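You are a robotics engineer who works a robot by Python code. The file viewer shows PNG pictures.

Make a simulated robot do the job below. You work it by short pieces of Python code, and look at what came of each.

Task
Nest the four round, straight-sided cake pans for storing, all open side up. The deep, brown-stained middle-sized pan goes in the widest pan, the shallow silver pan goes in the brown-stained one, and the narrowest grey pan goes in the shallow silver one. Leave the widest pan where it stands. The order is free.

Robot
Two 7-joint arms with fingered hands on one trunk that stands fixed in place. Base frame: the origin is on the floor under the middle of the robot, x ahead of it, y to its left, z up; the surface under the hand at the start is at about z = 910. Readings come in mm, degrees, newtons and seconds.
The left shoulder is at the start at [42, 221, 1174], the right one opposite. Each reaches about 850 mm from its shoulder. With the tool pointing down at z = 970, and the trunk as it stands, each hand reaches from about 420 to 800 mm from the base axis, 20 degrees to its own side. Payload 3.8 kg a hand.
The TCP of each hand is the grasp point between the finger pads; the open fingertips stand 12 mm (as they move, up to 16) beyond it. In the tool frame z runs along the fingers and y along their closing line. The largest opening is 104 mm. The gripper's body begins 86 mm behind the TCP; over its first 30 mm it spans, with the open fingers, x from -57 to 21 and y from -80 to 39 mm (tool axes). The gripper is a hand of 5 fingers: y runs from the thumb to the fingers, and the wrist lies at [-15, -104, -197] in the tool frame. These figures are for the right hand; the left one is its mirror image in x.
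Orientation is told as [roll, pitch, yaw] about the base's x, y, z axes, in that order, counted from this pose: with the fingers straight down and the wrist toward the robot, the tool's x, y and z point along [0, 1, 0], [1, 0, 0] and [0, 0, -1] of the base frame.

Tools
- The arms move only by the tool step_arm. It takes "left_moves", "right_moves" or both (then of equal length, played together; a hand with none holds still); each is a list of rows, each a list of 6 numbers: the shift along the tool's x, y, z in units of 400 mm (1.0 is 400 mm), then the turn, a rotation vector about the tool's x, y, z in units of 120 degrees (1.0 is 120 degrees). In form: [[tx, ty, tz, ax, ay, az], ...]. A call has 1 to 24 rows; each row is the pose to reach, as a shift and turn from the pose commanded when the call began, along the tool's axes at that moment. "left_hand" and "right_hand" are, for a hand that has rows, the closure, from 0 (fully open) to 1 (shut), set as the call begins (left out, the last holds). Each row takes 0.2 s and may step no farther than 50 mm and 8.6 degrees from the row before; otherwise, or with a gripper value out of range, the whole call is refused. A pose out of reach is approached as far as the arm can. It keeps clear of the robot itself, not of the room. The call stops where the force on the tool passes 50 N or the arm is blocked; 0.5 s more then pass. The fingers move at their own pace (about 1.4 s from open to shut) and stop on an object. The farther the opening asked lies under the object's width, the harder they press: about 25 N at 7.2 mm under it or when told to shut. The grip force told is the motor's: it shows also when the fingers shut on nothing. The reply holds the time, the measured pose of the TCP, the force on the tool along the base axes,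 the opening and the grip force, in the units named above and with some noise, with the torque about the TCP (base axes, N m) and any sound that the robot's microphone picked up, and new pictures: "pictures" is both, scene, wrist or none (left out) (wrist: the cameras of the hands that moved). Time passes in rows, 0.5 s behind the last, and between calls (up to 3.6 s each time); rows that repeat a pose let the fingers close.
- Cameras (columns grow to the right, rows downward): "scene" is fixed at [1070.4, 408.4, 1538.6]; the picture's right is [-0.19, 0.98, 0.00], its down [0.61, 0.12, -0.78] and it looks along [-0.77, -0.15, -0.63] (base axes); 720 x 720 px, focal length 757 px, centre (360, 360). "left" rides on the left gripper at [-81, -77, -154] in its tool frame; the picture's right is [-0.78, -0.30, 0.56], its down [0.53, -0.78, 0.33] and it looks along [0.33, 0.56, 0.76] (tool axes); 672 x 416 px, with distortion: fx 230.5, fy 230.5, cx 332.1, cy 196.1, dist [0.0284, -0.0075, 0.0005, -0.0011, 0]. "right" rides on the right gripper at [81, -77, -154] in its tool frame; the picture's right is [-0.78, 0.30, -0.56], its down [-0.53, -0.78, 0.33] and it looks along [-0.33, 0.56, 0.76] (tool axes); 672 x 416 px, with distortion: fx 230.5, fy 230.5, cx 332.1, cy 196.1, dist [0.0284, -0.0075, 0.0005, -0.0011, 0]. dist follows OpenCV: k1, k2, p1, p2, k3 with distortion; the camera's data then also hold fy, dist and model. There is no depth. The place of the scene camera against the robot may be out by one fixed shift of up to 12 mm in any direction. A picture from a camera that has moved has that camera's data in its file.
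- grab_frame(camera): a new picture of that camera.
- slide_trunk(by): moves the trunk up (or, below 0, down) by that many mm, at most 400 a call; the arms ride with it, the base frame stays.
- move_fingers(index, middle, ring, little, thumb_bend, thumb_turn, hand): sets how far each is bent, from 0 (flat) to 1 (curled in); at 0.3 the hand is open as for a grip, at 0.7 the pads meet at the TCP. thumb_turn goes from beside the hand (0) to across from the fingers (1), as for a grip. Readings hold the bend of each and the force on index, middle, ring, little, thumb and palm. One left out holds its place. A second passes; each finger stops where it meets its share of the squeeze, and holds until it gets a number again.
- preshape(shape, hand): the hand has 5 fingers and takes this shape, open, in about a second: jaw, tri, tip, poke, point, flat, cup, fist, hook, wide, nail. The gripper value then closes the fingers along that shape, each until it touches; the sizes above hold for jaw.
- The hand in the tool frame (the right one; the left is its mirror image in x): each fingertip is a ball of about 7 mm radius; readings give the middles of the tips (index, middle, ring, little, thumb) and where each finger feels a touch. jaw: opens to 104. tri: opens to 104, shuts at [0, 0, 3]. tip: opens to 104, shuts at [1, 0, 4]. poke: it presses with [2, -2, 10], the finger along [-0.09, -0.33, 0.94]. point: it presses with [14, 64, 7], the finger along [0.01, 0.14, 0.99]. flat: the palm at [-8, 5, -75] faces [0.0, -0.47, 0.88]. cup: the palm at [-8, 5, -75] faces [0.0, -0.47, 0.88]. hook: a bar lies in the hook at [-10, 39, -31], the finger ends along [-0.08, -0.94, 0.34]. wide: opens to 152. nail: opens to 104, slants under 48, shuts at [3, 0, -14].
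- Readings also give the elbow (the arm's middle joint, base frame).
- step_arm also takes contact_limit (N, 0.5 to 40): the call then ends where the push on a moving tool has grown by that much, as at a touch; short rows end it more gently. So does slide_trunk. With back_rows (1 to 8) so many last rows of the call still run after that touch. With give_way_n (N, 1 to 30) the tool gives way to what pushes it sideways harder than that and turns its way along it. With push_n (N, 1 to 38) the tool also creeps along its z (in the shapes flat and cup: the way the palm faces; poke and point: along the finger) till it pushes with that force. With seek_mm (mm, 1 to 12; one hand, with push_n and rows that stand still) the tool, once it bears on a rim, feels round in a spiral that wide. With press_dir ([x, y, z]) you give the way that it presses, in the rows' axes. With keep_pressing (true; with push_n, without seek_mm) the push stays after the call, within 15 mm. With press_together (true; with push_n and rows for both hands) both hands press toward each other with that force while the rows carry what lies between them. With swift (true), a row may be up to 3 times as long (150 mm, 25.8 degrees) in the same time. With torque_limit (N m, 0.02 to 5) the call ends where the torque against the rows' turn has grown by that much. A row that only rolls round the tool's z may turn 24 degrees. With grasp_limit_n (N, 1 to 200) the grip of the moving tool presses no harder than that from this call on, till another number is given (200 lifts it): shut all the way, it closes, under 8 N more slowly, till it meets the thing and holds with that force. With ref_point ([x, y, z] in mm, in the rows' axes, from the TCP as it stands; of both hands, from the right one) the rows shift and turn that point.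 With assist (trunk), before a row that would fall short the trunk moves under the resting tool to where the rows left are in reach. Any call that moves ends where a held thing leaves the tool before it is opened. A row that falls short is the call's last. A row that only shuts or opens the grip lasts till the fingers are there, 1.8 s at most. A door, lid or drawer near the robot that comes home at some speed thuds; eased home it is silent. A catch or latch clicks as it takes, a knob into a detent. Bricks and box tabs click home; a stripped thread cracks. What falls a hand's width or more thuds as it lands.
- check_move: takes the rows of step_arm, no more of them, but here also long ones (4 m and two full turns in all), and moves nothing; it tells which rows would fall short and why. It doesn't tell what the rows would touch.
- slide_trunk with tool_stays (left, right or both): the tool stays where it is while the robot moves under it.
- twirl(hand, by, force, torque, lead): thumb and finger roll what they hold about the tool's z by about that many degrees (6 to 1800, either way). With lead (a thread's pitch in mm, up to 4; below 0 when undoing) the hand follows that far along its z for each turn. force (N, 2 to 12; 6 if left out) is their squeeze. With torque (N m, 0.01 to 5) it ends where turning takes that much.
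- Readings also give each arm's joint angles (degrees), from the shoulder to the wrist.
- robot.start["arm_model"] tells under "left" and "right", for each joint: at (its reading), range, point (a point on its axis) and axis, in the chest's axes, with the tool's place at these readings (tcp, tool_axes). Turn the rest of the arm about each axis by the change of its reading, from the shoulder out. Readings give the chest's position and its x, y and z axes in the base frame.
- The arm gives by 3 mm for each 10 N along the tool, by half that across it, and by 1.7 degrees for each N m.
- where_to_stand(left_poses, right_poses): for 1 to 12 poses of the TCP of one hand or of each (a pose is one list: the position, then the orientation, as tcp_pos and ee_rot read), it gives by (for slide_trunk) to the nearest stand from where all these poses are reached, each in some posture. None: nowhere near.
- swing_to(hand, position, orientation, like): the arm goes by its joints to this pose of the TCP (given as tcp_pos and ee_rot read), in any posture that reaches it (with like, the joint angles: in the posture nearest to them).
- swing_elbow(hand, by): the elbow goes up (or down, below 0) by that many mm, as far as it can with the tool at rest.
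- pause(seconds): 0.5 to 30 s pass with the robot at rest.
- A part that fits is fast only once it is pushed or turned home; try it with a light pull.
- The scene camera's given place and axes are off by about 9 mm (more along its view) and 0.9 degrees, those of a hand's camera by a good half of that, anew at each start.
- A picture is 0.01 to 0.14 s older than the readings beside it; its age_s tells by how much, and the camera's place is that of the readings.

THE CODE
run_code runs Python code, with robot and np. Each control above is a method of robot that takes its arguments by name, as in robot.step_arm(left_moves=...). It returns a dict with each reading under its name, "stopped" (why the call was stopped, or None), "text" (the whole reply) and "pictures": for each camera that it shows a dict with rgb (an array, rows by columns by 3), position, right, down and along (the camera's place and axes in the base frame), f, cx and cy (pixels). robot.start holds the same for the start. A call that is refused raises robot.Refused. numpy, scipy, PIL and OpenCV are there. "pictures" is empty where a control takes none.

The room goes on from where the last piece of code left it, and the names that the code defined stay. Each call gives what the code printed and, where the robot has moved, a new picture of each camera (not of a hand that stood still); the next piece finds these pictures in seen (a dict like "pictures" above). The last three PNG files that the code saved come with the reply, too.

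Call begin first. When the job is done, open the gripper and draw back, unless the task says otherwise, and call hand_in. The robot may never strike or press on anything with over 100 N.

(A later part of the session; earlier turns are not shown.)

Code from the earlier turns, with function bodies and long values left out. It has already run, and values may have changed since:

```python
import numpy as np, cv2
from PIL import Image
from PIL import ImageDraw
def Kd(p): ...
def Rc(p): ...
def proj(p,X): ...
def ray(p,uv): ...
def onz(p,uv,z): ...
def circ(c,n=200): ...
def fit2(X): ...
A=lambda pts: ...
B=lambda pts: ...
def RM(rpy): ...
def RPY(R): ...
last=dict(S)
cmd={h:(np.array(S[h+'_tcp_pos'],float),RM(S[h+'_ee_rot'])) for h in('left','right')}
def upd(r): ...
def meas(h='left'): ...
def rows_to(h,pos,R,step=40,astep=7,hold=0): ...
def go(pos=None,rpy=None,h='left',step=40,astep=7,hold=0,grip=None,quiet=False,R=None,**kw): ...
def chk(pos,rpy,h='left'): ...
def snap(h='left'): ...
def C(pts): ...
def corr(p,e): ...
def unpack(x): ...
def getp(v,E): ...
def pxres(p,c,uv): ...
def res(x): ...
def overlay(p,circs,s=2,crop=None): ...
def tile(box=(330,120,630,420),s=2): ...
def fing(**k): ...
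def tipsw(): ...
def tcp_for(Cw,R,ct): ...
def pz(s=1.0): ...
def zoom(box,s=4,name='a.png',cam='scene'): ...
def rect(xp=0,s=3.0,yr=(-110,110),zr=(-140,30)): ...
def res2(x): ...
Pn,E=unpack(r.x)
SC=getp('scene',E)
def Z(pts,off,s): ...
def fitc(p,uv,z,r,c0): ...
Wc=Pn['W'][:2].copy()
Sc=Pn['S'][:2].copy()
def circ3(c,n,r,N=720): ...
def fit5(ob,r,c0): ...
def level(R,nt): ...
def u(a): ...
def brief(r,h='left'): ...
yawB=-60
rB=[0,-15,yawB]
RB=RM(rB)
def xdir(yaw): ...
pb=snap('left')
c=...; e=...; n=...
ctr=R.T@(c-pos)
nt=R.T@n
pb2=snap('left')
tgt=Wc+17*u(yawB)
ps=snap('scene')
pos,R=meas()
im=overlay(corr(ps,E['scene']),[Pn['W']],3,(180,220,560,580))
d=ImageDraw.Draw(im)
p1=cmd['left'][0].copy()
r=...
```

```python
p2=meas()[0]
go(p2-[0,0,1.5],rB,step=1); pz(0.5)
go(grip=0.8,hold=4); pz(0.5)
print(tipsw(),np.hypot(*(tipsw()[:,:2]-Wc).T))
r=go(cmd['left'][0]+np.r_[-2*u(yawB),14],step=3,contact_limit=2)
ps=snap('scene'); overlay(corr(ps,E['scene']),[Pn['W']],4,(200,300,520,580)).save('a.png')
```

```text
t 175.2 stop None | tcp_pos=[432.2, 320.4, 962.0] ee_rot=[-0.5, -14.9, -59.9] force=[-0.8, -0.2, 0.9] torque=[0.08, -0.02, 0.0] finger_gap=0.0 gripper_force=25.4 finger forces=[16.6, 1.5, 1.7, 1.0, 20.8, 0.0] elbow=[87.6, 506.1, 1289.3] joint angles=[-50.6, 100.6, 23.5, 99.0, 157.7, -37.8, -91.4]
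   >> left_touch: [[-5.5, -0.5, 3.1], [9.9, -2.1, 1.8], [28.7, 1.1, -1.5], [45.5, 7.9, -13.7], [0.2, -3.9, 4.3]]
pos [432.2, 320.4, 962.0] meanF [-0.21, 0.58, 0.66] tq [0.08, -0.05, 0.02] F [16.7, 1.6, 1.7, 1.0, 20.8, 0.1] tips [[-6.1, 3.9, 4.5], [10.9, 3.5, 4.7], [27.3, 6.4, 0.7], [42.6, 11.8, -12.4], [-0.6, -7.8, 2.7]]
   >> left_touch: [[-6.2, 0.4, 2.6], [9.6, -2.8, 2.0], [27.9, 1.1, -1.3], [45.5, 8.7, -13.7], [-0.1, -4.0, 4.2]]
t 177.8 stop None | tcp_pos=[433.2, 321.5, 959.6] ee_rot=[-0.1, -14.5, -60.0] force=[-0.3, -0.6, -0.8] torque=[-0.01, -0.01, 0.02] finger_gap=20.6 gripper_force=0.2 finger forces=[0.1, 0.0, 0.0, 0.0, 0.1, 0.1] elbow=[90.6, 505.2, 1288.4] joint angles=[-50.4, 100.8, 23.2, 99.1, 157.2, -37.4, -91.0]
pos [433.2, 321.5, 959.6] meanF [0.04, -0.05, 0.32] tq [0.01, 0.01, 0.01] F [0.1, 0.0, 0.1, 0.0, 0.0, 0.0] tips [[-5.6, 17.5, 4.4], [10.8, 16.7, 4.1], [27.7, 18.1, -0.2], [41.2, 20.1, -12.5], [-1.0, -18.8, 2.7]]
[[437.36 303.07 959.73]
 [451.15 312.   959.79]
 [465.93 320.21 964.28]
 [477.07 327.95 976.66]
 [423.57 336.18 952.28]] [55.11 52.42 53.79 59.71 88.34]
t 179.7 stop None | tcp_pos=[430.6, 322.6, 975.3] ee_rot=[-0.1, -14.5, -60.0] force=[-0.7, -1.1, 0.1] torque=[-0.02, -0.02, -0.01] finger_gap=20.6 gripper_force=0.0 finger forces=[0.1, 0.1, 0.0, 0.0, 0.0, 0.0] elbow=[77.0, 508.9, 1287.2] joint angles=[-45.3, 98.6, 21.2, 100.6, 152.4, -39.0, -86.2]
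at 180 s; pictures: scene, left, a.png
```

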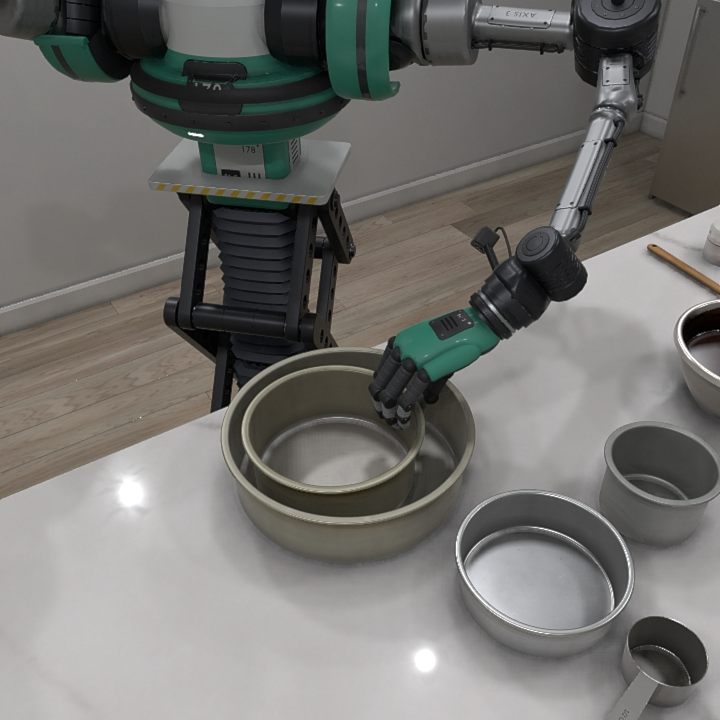

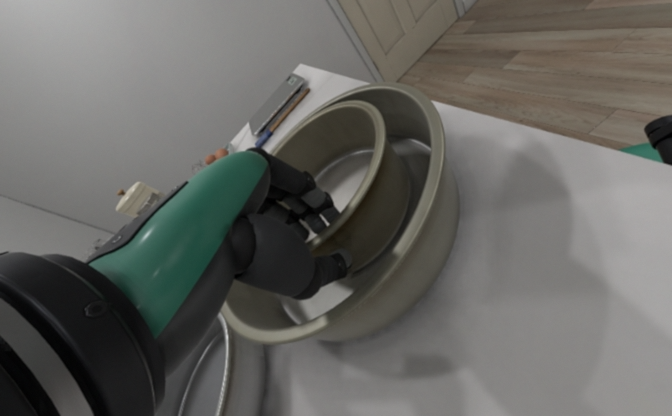

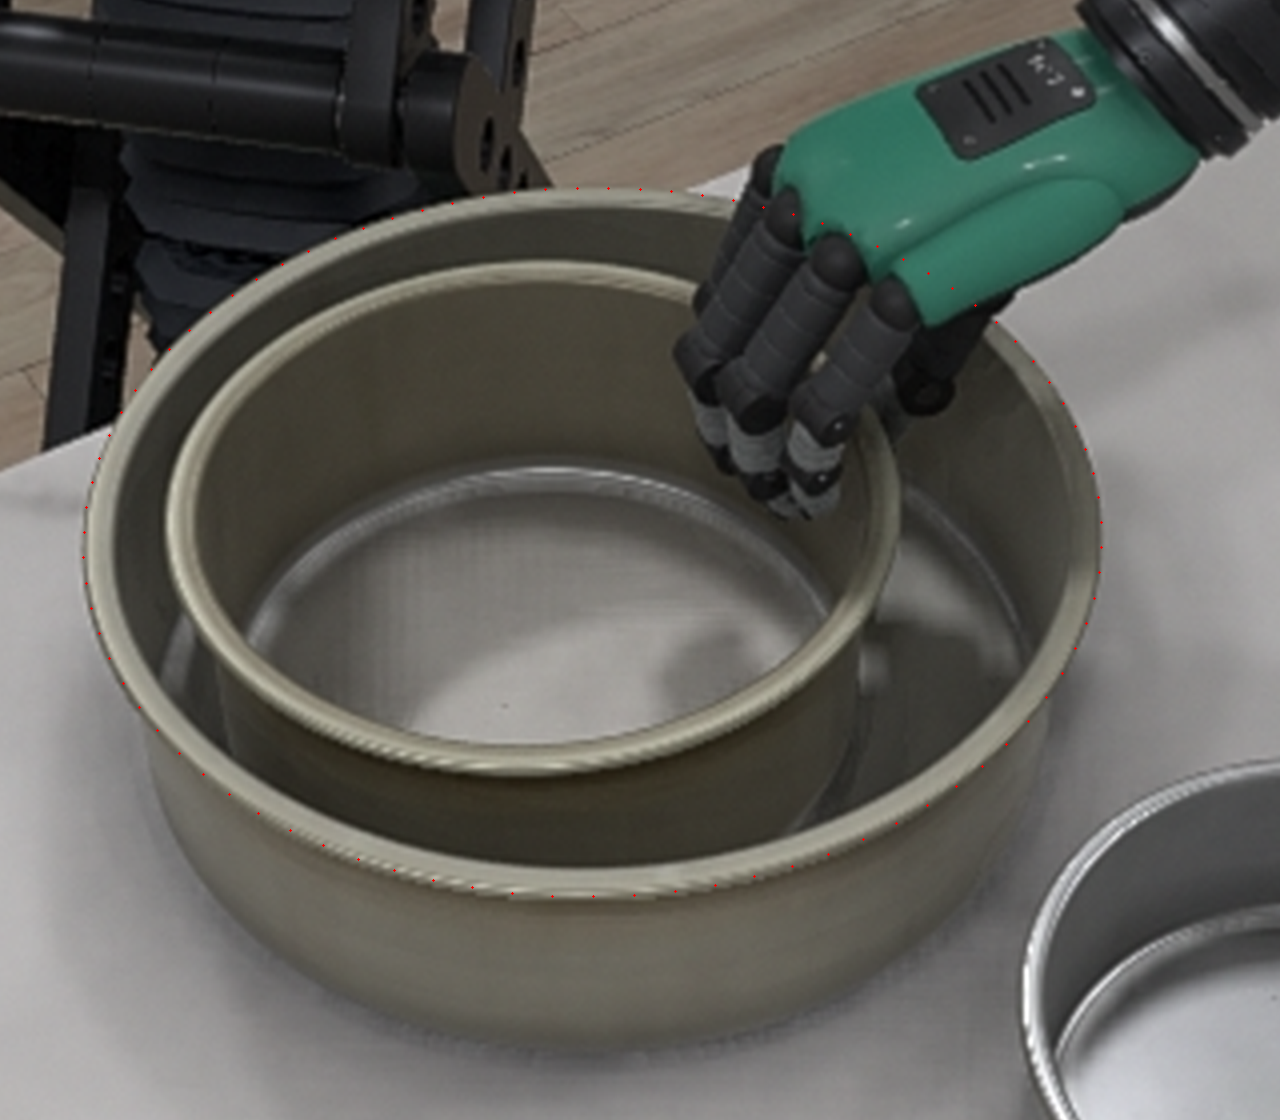

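```python
uv=Z([(165,520),(550,260),(902,505),(520,778),(280,335),(830,660),(260,690)],[200,300],4)
Bc,e=fitc(SC,uv,987,97.6,Wc); print(Bc,e,Bc-Wc)
r=go(cmd['left'][0]+np.r_[-2*u(yawB),30],step=5,contact_limit=2)
go(cmd['left'][0]+[0,0,50],step=25)
go([*Bc,1060],[0,0,-40],grip=0.0)
p=corr(snap('left'),E['left'])
overlay(p,[np.r_[Bc,987,97.6],Pn['W'],Pn['S'],Pn['G']],3,(230,20,672,416)).save('a.png')
```

```text
[485.33 253.07] 0.6712304619252488 [  5.19 -15.26]
t 182.1 stop None | tcp_pos=[429.1, 324.1, 1003.8] ee_rot=[-0.1, -14.4, -60.0] force=[0.6, 0.1, 0.5] torque=[-0.02, -0.01, 0.04] finger_gap=20.6 gripper_force=0.0 finger forces=[0.1, 0.1, 0.0, 0.0, 0.0, 0.0] elbow=[59.8, 511.7, 1278.3] joint angles=[-36.3, 93.9, 19.4, 102.6, 142.6, -43.7, -76.7]
t 183.0 stop None | tcp_pos=[431.2, 326.1, 1053.8] ee_rot=[0.0, -14.5, -60.0] force=[-0.1, 0.5, 1.1] torque=[-0.01, -0.04, -0.01] finger_gap=20.6 gripper_force=0.0 finger forces=[0.1, 0.1, 0.0, 0.0, 0.1, 0.1] elbow=[46.1, 513.9, 1256.9] joint angles=[-28.2, 87.7, 22.9, 104.7, 131.6, -52.5, -64.5]
t 184.2 stop None | tcp_pos=[487.7, 252.0, 1059.4] ee_rot=[0.1, 0.6, -40.0] force=[0.4, -0.4, 0.5] torque=[0.02, -0.01, 0.01] finger_gap=95.7 gripper_force=0.1 finger forces=[0.1, 0.0, 0.1, 0.0, 0.1, 0.0] elbow=[147.0, 453.5, 1401.3] joint angles=[-33.6, 126.2, 18.9, 108.3, 127.1, -26.4, -20.9]
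at 185 s; pictures: scene, left, a.png
```

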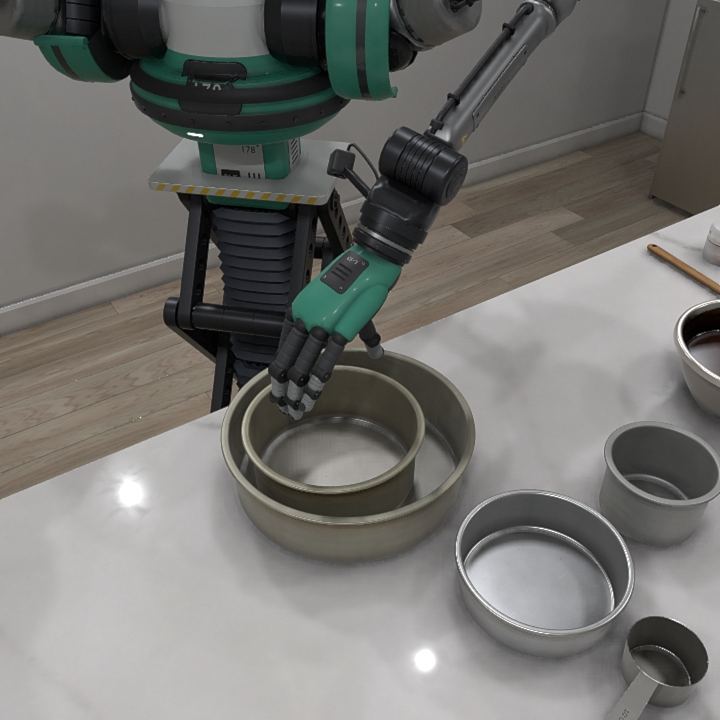

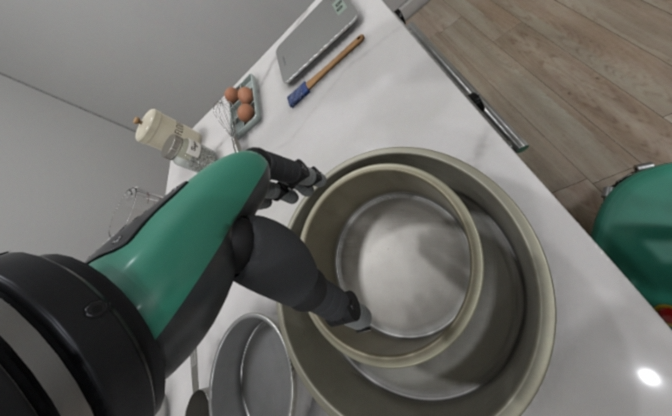

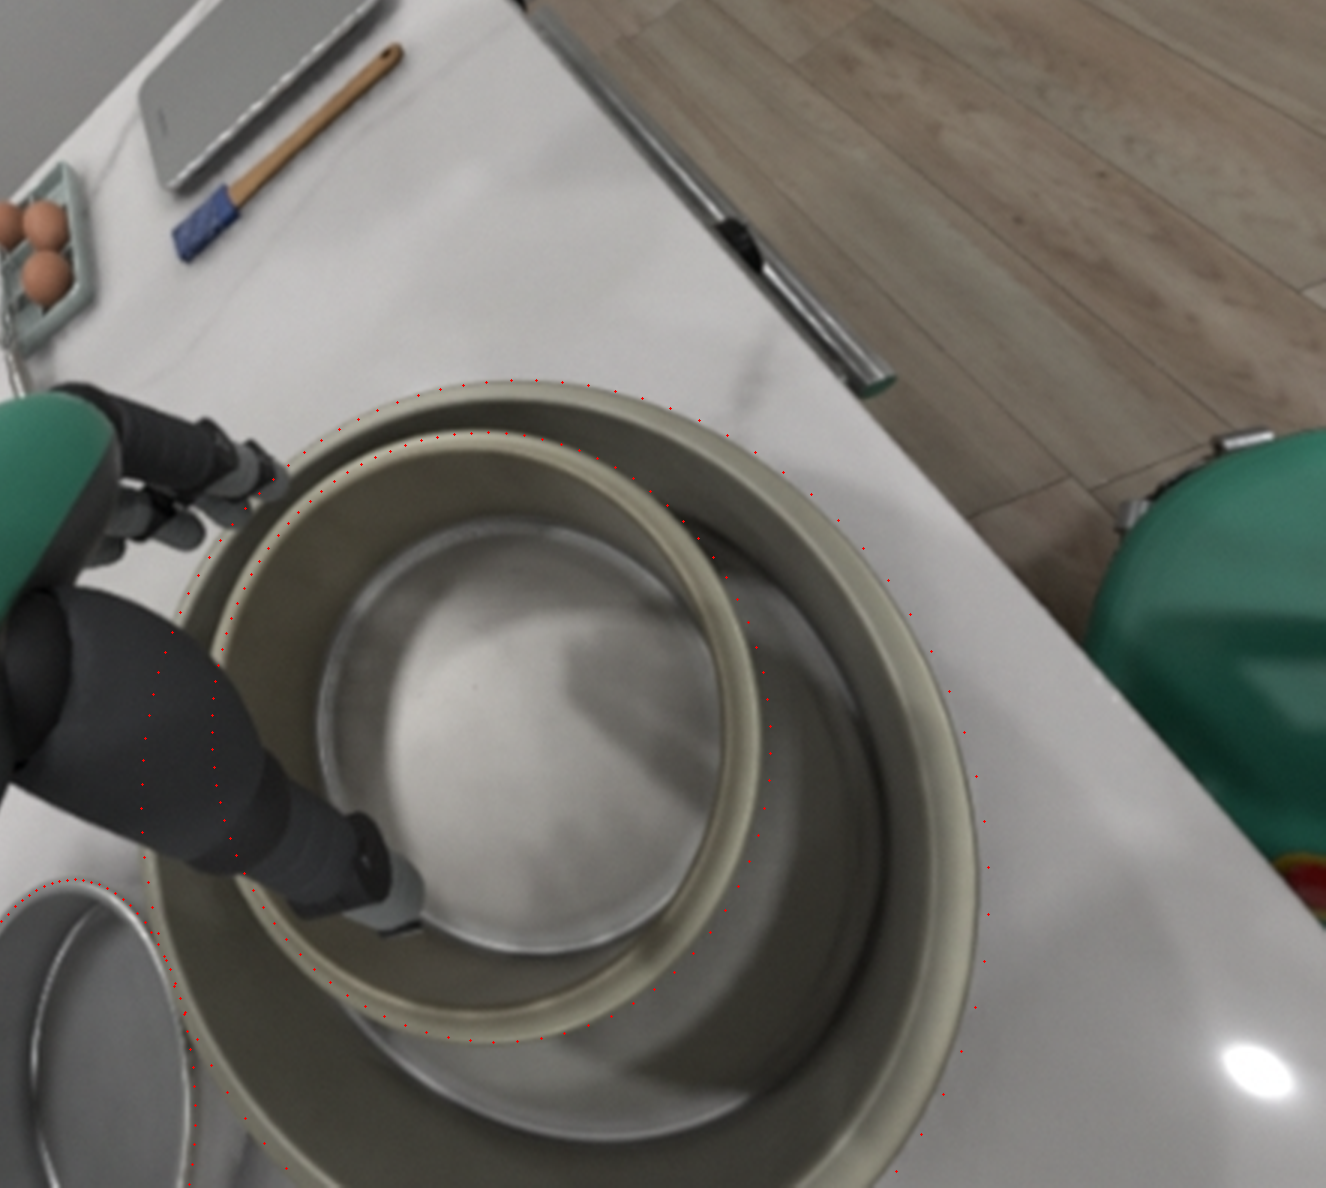

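```python
yw=-55; dpush=(Wc-Bc)/np.linalg.norm(Wc-Bc)
st=Bc+66*dpush+49*u(yw)
go(np.r_[st,1020],[0,0,yw],grip=0.2,step=20)
r=go(np.r_[st,968],step=8,contact_limit=2); print(tipsw()[:,:2]-Bc)
if not r['stopped']:
    r=go(np.r_[st+24*dpush,968],step=3,contact_limit=4)
    go(cmd['left'][0]-np.r_[8*dpush,0],step=8)
    go(cmd['left'][0]+[0,0,90],step=20)
ps=snap('scene'); overlay(corr(ps,E['scene']),[Pn['W'],np.r_[Wc,987,97.6]],4,(200,300,520,580)).save('a.png')
```

```text
t 185.9 stop None | tcp_pos=[493.2, 277.2, 1018.7] ee_rot=[0.0, 0.5, -55.1] force=[0.1, 0.6, 0.6] torque=[-0.02, 0.0, 0.0] finger_gap=88.3 gripper_force=7.3 finger forces=[0.1, 0.0, 0.0, 0.0, 0.0, 0.0] elbow=[157.8, 469.2, 1346.4] joint angles=[-51.6, 118.8, 34.1, 97.3, 135.1, -37.2, -50.3]
t 188.5 stop None | tcp_pos=[491.6, 277.0, 968.9] ee_rot=[0.0, 0.4, -55.1] force=[-0.2, 0.8, -0.2] torque=[0.0, 0.0, 0.01] finger_gap=86.0 gripper_force=0.1 finger forces=[0.0, 0.1, 0.0, 0.0, 0.0, 0.0] elbow=[174.2, 466.8, 1324.5] joint angles=[-60.5, 119.8, 36.1, 95.2, 136.4, -31.9, -54.6]
[[ 28.26 -18.6 ]
 [ 43.14  -8.47]
 [ 56.36  -0.86]
 [ 69.04   7.36]
 [-22.5   65.34]]
t 190.6 stop None | tcp_pos=[484.1, 299.1, 967.9] ee_rot=[-0.1, 0.4, -55.1] force=[0.2, -0.7, 0.5] torque=[0.04, 0.01, 0.01] finger_gap=83.2 gripper_force=0.1 finger forces=[0.1, 0.1, 0.0, 0.1, 0.6, 0.0] elbow=[157.5, 475.3, 1319.9] joint angles=[-59.7, 116.0, 35.8, 95.1, 135.7, -34.3, -57.0]
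   >> left_touch: [-, -, -, -, [2.4, -60.6, -19.3]]
t 191.2 stop None | tcp_pos=[486.9, 291.4, 968.2] ee_rot=[0.0, 0.4, -55.1] force=[0.6, 0.1, 0.3] torque=[-0.03, -0.01, 0.02] finger_gap=83.1 gripper_force=0.0 finger forces=[0.1, 0.1, 0.0, 0.0, 0.1, 0.0] elbow=[164.5, 473.7, 1322.8] joint angles=[-60.1, 117.3, 36.1, 95.0, 135.9, -33.5, -56.2]
t 192.5 stop None | tcp_pos=[486.7, 290.4, 1056.9] ee_rot=[0.1, 0.4, -55.0] force=[-0.3, 0.1, -1.0] torque=[-0.02, 0.03, -0.02] finger_gap=82.8 gripper_force=0.1 finger forces=[0.1, 0.1, 0.1, 0.0, 0.1, 0.1] elbow=[138.8, 477.4, 1352.6] joint angles=[-45.9, 114.9, 34.2, 98.4, 132.3, -43.3, -47.8]
at 193 s; pictures: scene, left, a.png
```

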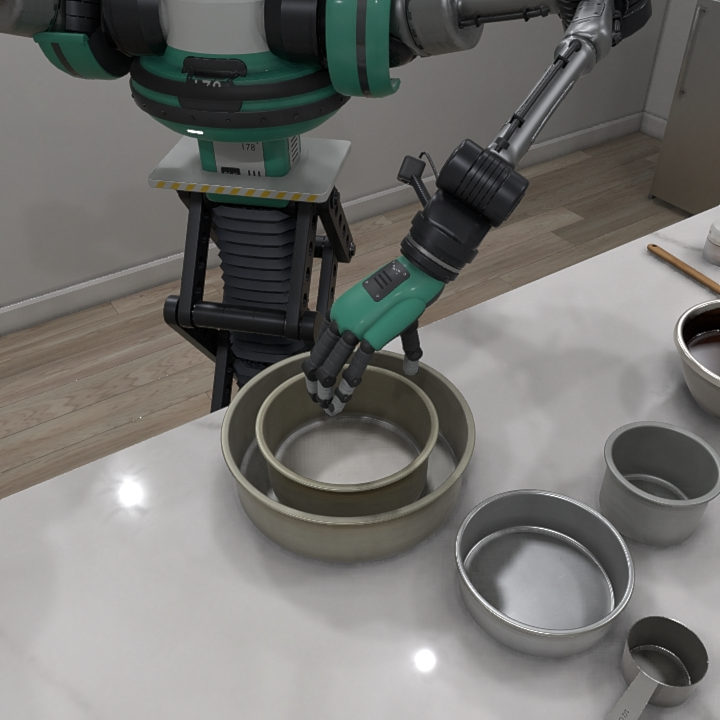

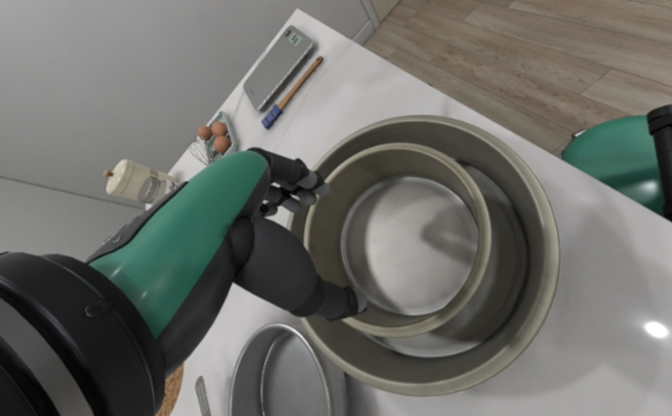

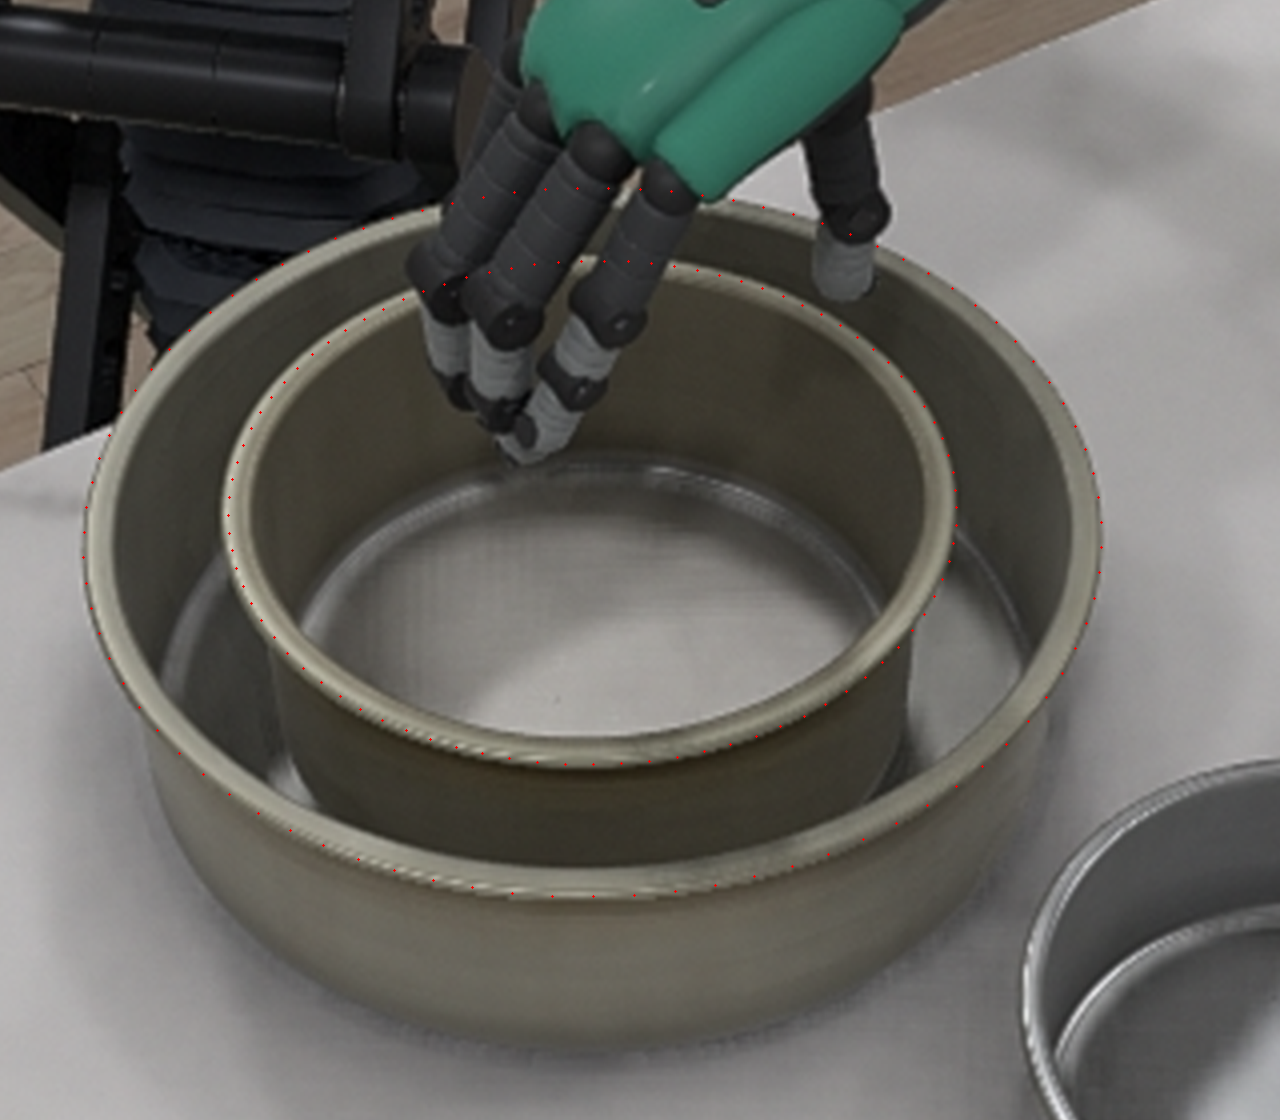

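```python
Bc=Wc+[0,-1]
yS=-5; rS=[0,-15,yS]; RS=RM(rS)
gS=np.r_[Sc-77.5*u(yS)-7*xdir(yS),948.5]
go([500,380,1070],[0,-8,-25],grip=0.6)
go(gS+[0,0,100],rS)
go(gS+[0,0,50],rS,step=15)
p=corr(snap('left'),E['left'])
overlay(p,[np.r_[Bc,987,97.6],Pn['W'],Pn['S'],Pn['G']],4,(230,100,500,380)).save('a.png')
print(tipsw(),np.hypot(*(tipsw()[:,:2]-Sc).T))
```

```text
t 194.7 stop None | tcp_pos=[501.2, 379.6, 1070.2] ee_rot=[-0.1, -7.8, -25.3] force=[0.6, -0.4, 0.6] torque=[-0.02, 0.0, 0.01] finger_gap=40.6 gripper_force=0.1 finger forces=[0.1, 0.0, 0.0, 0.1, 0.0, 0.0] elbow=[71.4, 506.8, 1317.5] joint angles=[-22.8, 101.1, 14.5, 102.7, 109.8, -33.8, -17.0]
t 195.9 stop None | tcp_pos=[516.4, 482.7, 1048.1] ee_rot=[0.0, -14.5, -5.1] force=[0.0, -0.2, 0.1] torque=[-0.01, 0.02, 0.03] finger_gap=40.7 gripper_force=0.0 finger forces=[0.0, 0.0, 0.1, 0.0, 0.0, 0.0] elbow=[38.5, 514.0, 1229.7] joint angles=[-14.1, 81.5, 13.2, 97.2, 81.4, -36.5, 0.1]
t 197.1 stop None | tcp_pos=[516.0, 482.8, 1000.0] ee_rot=[0.1, -14.4, -5.2] force=[-0.1, 0.2, 0.4] torque=[0.03, -0.03, -0.02] finger_gap=40.7 gripper_force=0.1 finger forces=[0.0, 0.0, 0.1, 0.1, 0.0, 0.0] elbow=[41.4, 507.1, 1214.2] joint angles=[-7.6, 79.1, 1.9, 95.0, 79.3, -31.6, -1.1]
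[[ 541.65  474.05 1003.41]
 [ 545.58  491.57 1002.8 ]
 [ 546.6   506.94 1007.48]
 [ 546.81  521.66 1019.51]
 [ 488.71  485.1   990.66]] [ 52.92  49.75  54.26  62.54 105.51]
at 198 s; pictures: scene, left, a.png
```

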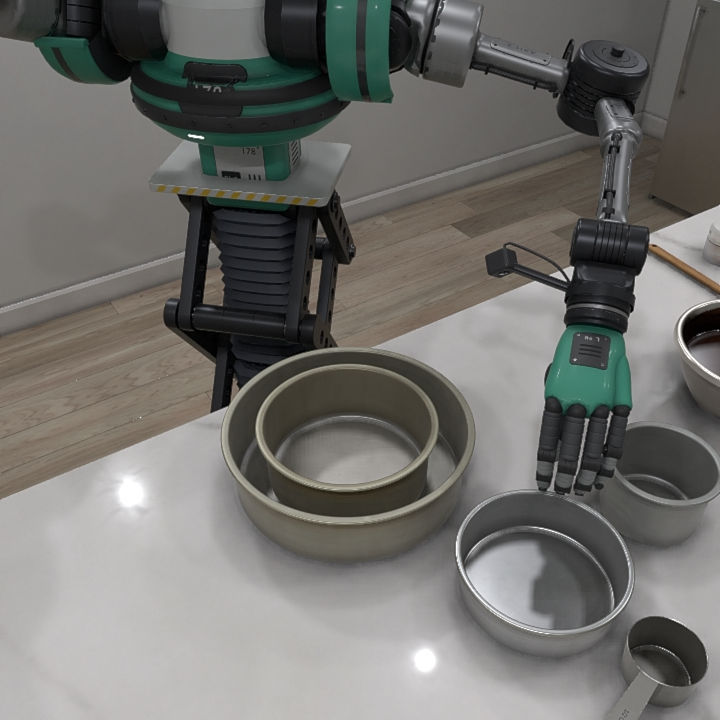

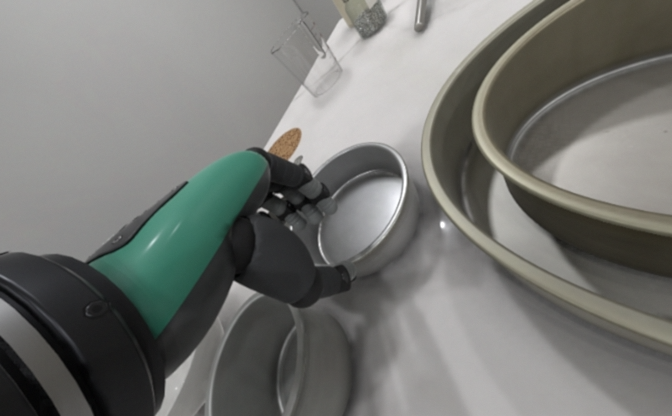

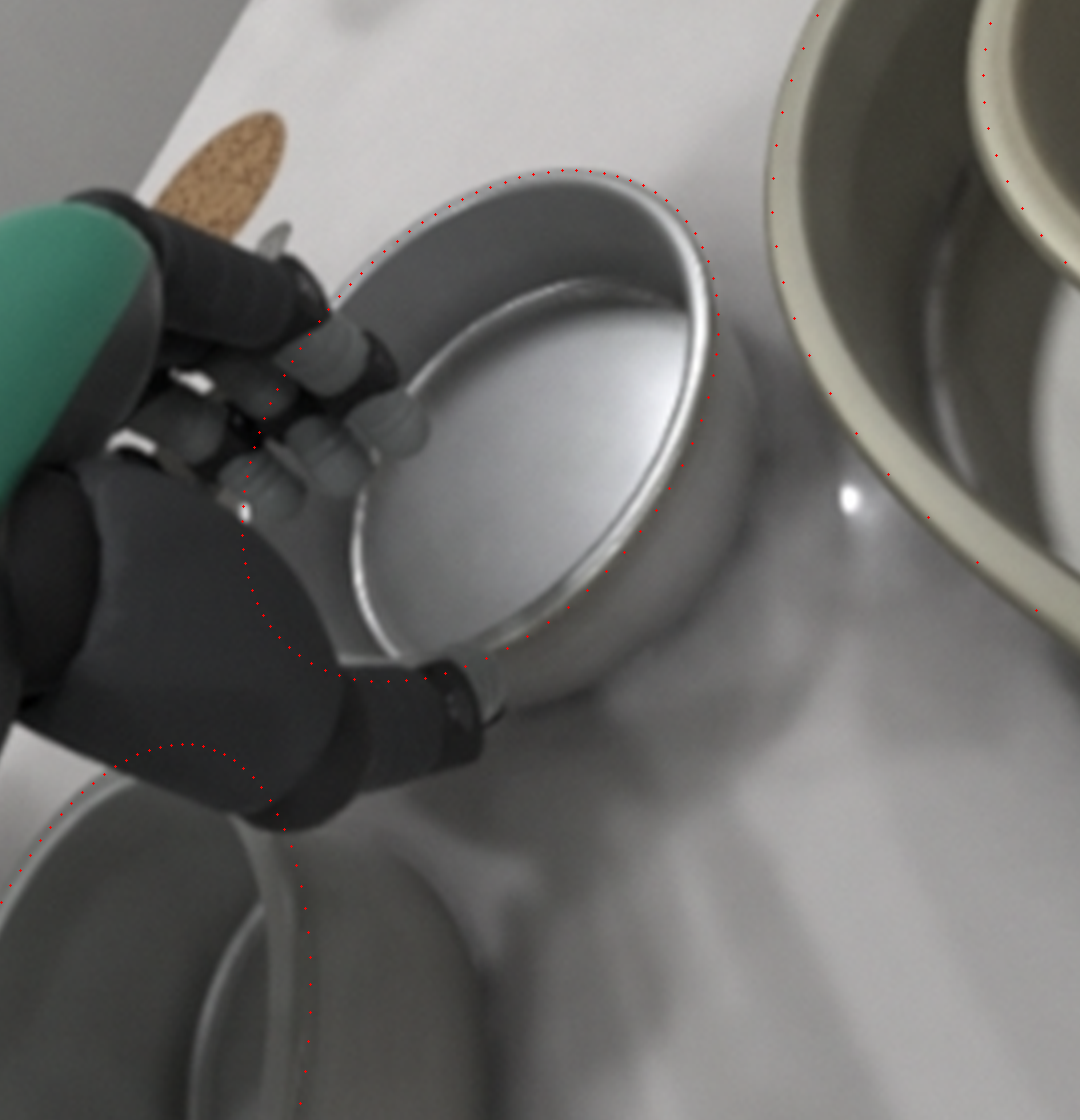

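```python
r=go(gS,step=6,contact_limit=3)
if not r['stopped']:
    go(grip=0.86,hold=3,quiet=True)
    go(grip=1.0,hold=4); pz(1.0)
    g0=meas()[0]
    if last['left_finger forces'][4]>8:
        go(cmd['left'][0]+[0,0,20],step=3); pz(1.5)
        pa=snap('left'); pz(2); pb=snap('left'); ps=snap('scene')
        Image.fromarray(np.hstack([pa['rgb'][80:310,230:430],pb['rgb'][80:310,230:430]])).resize((2000,1150),Image.LANCZOS).save('a.png')
        Image.fromarray(ps['rgb'][440:680,430:670]).resize((1200,1200),Image.LANCZOS).save('b.png')
```

```text
t 200.1 stop None | tcp_pos=[516.2, 481.7, 947.7] ee_rot=[0.1, -14.3, -5.2] force=[0.4, 1.0, -0.6] torque=[0.0, 0.0, 0.03] finger_gap=40.7 gripper_force=0.0 finger forces=[0.0, 0.1, 0.0, 0.0, 0.1, 0.0] elbow=[41.2, 497.0, 1176.7] joint angles=[-1.1, 72.1, -6.5, 90.9, 75.2, -29.6, -4.5]
t 203.8 stop None | tcp_pos=[516.4, 480.6, 949.0] ee_rot=[0.2, -14.4, -5.3] force=[-0.4, 0.1, 0.5] torque=[0.03, 0.0, -0.03] finger_gap=9.0 gripper_force=18.0 finger forces=[6.7, 0.6, 1.5, 1.2, 10.0, 0.0] elbow=[41.2, 497.0, 1176.7] joint angles=[-1.1, 72.1, -6.5, 91.0, 75.2, -29.6, -4.6]
   >> left_touch: [[-7.7, 4.0, 2.1], [9.9, 1.6, 0.5], [27.6, 4.8, -1.3], [42.6, 12.2, -8.3], [0.4, -0.3, 2.1]]
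pos [516.5, 480.6, 949.3] meanF [0.33, 0.04, 1.02] tq [0.0, -0.01, -0.04] F [9.9, 1.8, 2.1, 1.0, 13.8, 0.0] tips [[-6.1, 8.4, 4.1], [10.9, 7.5, 2.4], [28.3, 8.7, 0.1], [41.9, 13.4, -12.0], [-0.6, -4.3, 0.6]]
   >> left_touch: [[-6.5, 5.4, 3.0], [10.6, 1.6, 1.1], [27.4, 4.3, -1.1], [42.8, 10.5, -9.7], [-0.9, -0.2, 2.7]]
t 206.4 stop None | tcp_pos=[516.5, 481.0, 970.3] ee_rot=[0.3, -14.7, -5.1] force=[0.8, -1.0, -0.8] torque=[0.01, 0.06, -0.02] finger_gap=3.4 gripper_force=24.6 finger forces=[14.5, 3.0, 2.8, 0.1, 20.4, 0.0] elbow=[42.4, 503.8, 1191.2] joint angles=[-3.4, 74.9, -3.6, 93.0, 76.2, -30.1, -2.5]
   >> left_touch: [[-6.1, 6.3, 2.8], [10.0, 1.8, 1.1], [27.6, 4.4, -0.5], -, [0.3, 1.1, 3.0]]
pos [516.5, 481.3, 970.0] meanF [0.04, 0.11, -0.94] tq [0.01, 0.07, 0.01] F [16.6, 3.0, 2.7, 1.1, 22.6, 0.1] tips [[-6.7, 9.2, 3.5], [10.8, 7.1, 3.2], [27.1, 9.5, -0.2], [41.8, 11.6, -11.5], [-0.9, -3.3, 0.5]]
   >> left_touch: [[-8.4, 6.4, 1.9], [10.9, 2.6, 1.8], [27.9, 3.6, -1.1], [43.9, 11.1, -6.1], [0.7, 0.8, 1.8]]
pos [516.5, 481.2, 970.0] meanF [-0.06, -0.06, -0.77] tq [0.02, 0.07, 0.02] F [17.5, 2.8, 2.4, 2.2, 23.8, 0.0] tips [[-5.9, 8.9, 4.1], [10.8, 6.6, 1.9], [28.1, 7.7, 1.5], [43.7, 11.8, -12.6], [-0.9, -3.3, 0.5]]
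   >> left_touch: [[-7.0, 5.3, 1.8], [9.8, 1.9, 1.3], [27.6, 4.0, -1.1], [46.7, 9.7, -5.0], [0.0, -0.6, 3.1]]
at 211 s; pictures: scene, left, a.png, b.png
```

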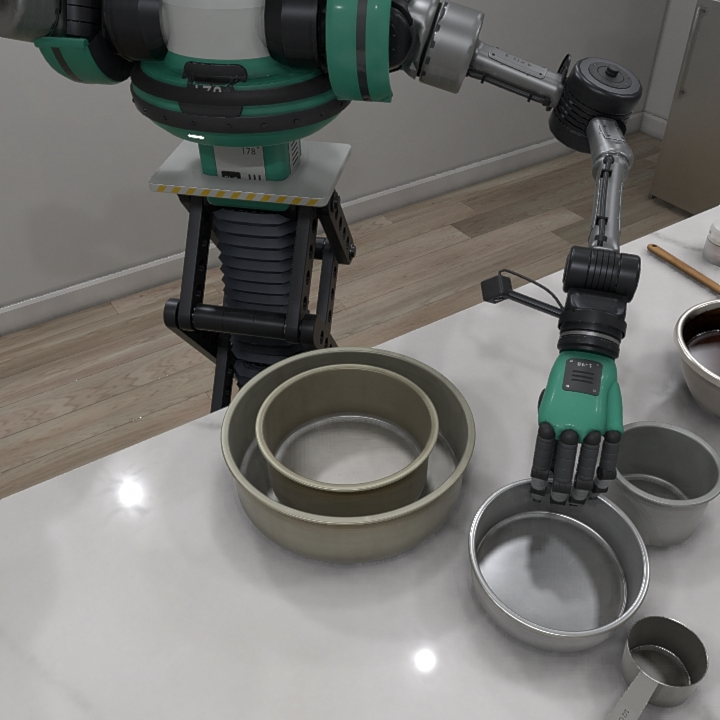

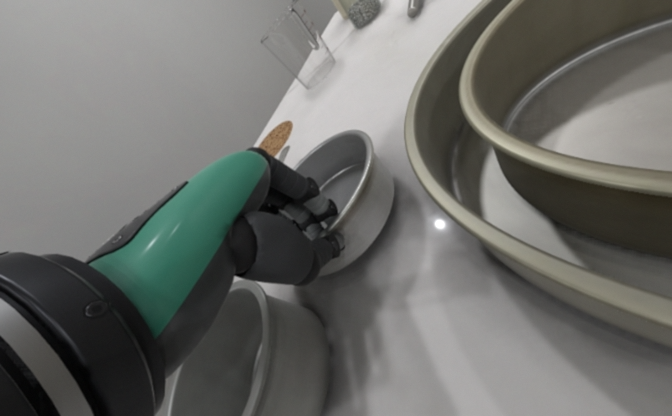

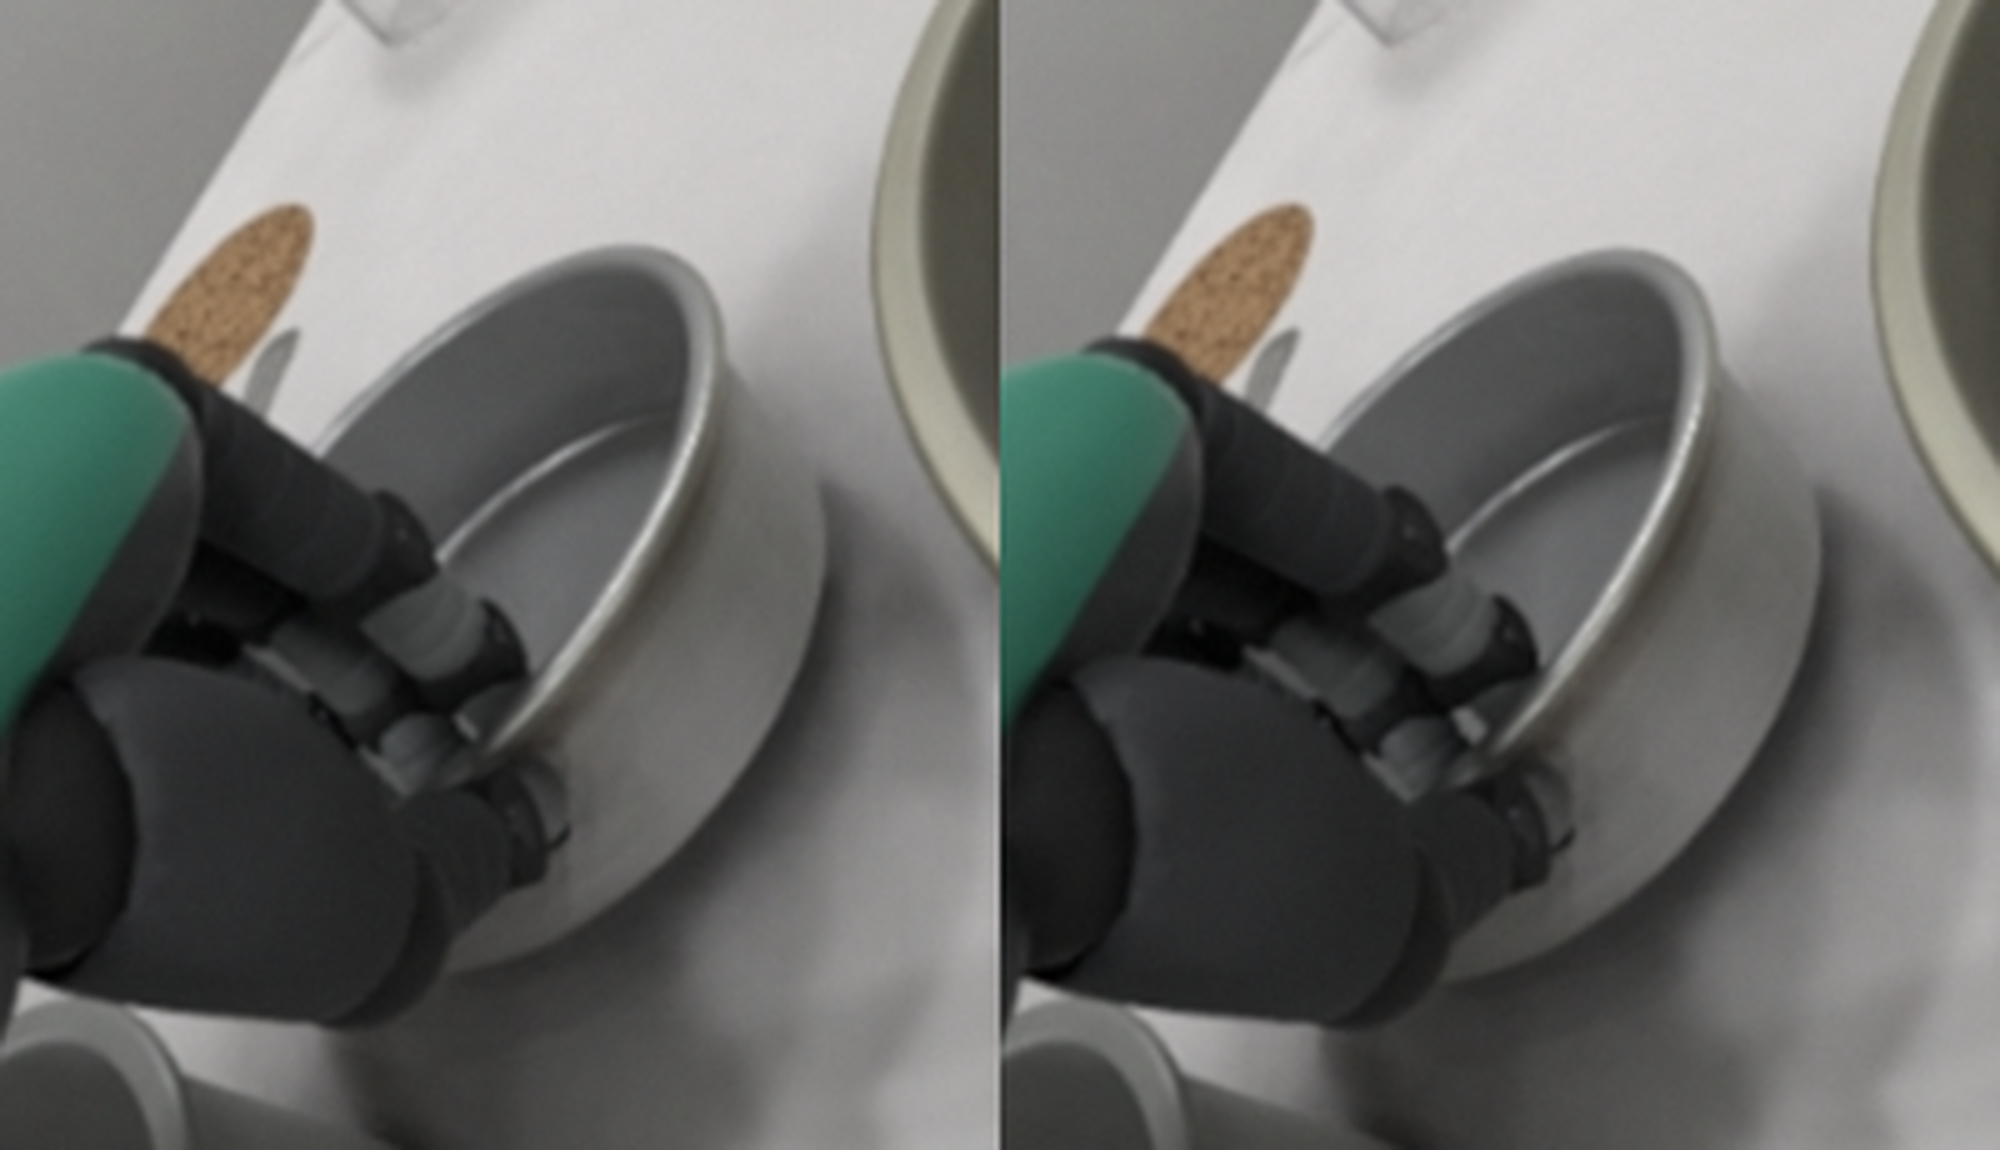

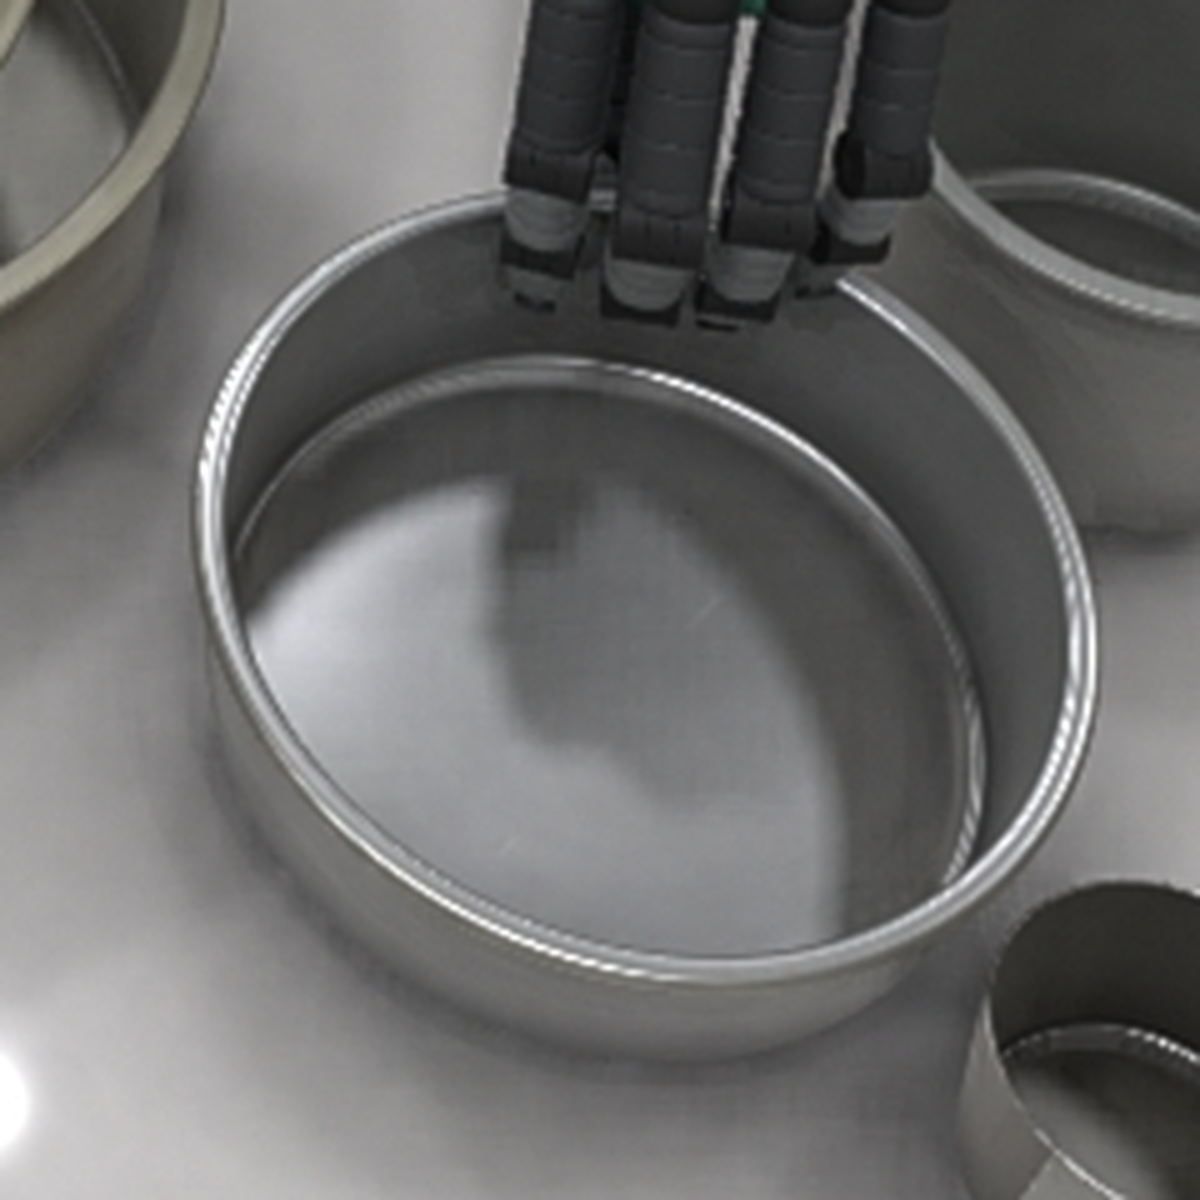

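```python
c,n,e=fit5([(SC,Z([(190,510),(490,187),(1103,655),(710,990),(290,285),(970,340),(350,850),(1000,880)],[430,440],5)),
 (corr(pb,E['left']),Z([(625,247),(720,350),(400,360),(640,600),(540,725)],[230,80],5))],82.5,[594,481,975])
pos,R=meas(); ctr=R.T@(c-pos); nt=R.T@n; print(c,n,np.degrees(np.arccos(n[2])),e,'tool',ctr,nt)
go(cmd['left'][0]+[0,0,25],step=4); pz(1.5)
pa=snap('left'); pz(4); pb=snap('left'); ps=snap('scene')
Image.fromarray(np.hstack([pa['rgb'][80:310,230:430],pb['rgb'][80:310,230:430]])).resize((2000,1150),Image.LANCZOS).save('a.png')
Image.fromarray(ps['rgb'][430:670,440:680]).resize((1200,1200),Image.LANCZOS).save('b.png')
```

```text
[593.78 491.85 970.58] [ 0.13 -0.    0.99] 7.738608395761777 0.9576461399902619 tool [17.38 73.71 18.72] [ 0.01  0.38 -0.92]
t 213.3 stop None | tcp_pos=[516.5, 480.7, 993.0] ee_rot=[0.3, -14.7, -5.1] force=[0.5, -0.5, -1.2] torque=[-0.02, 0.11, 0.01] finger_gap=3.6 gripper_force=24.9 finger forces=[17.4, 3.2, 2.4, 1.1, 23.7, 0.0] elbow=[40.5, 507.0, 1203.8] joint angles=[-5.8, 78.0, -0.1, 94.8, 77.7, -31.3, -0.8]
   >> left_touch: [[-4.9, 6.6, 2.2], [10.5, 2.0, 0.3], [27.9, 3.3, -1.0], [45.7, 7.0, -6.0], [0.4, 0.1, 3.0]]
pos [516.5, 481.0, 993.0] meanF [0.03, 0.21, -1.05] tq [-0.01, 0.11, -0.01] F [17.0, 3.2, 2.9, 0.9, 23.5, 0.0] tips [[-4.7, 9.1, 4.5], [10.8, 6.9, 3.0], [27.0, 8.0, 0.8], [43.4, 9.2, -13.1], [-0.2, -3.7, 1.0]]
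   >> left_touch: [[-5.2, 5.3, 2.1], [10.0, 1.9, 0.5], [27.4, 2.3, -1.2], [47.0, 7.7, -6.2], [0.9, -0.2, 3.4]]
pos [516.5, 481.0, 993.0] meanF [-0.12, -0.01, -1.15] tq [0.01, 0.09, 0.04] F [19.6, 2.1, 2.8, 3.5, 25.6, 0.0] tips [[-5.4, 9.2, 3.8], [11.1, 7.5, 1.7], [27.8, 7.0, 0.3], [44.3, 8.5, -10.9], [-0.2, -3.7, 1.0]]
   >> left_touch: [[-5.8, 5.1, 1.9], [9.4, 2.1, -0.2], [27.1, 1.7, -1.2], [47.9, 7.0, -4.9], [1.1, 0.3, 2.8]]
at 220 s; pictures: scene, left, a.png, b.png
```

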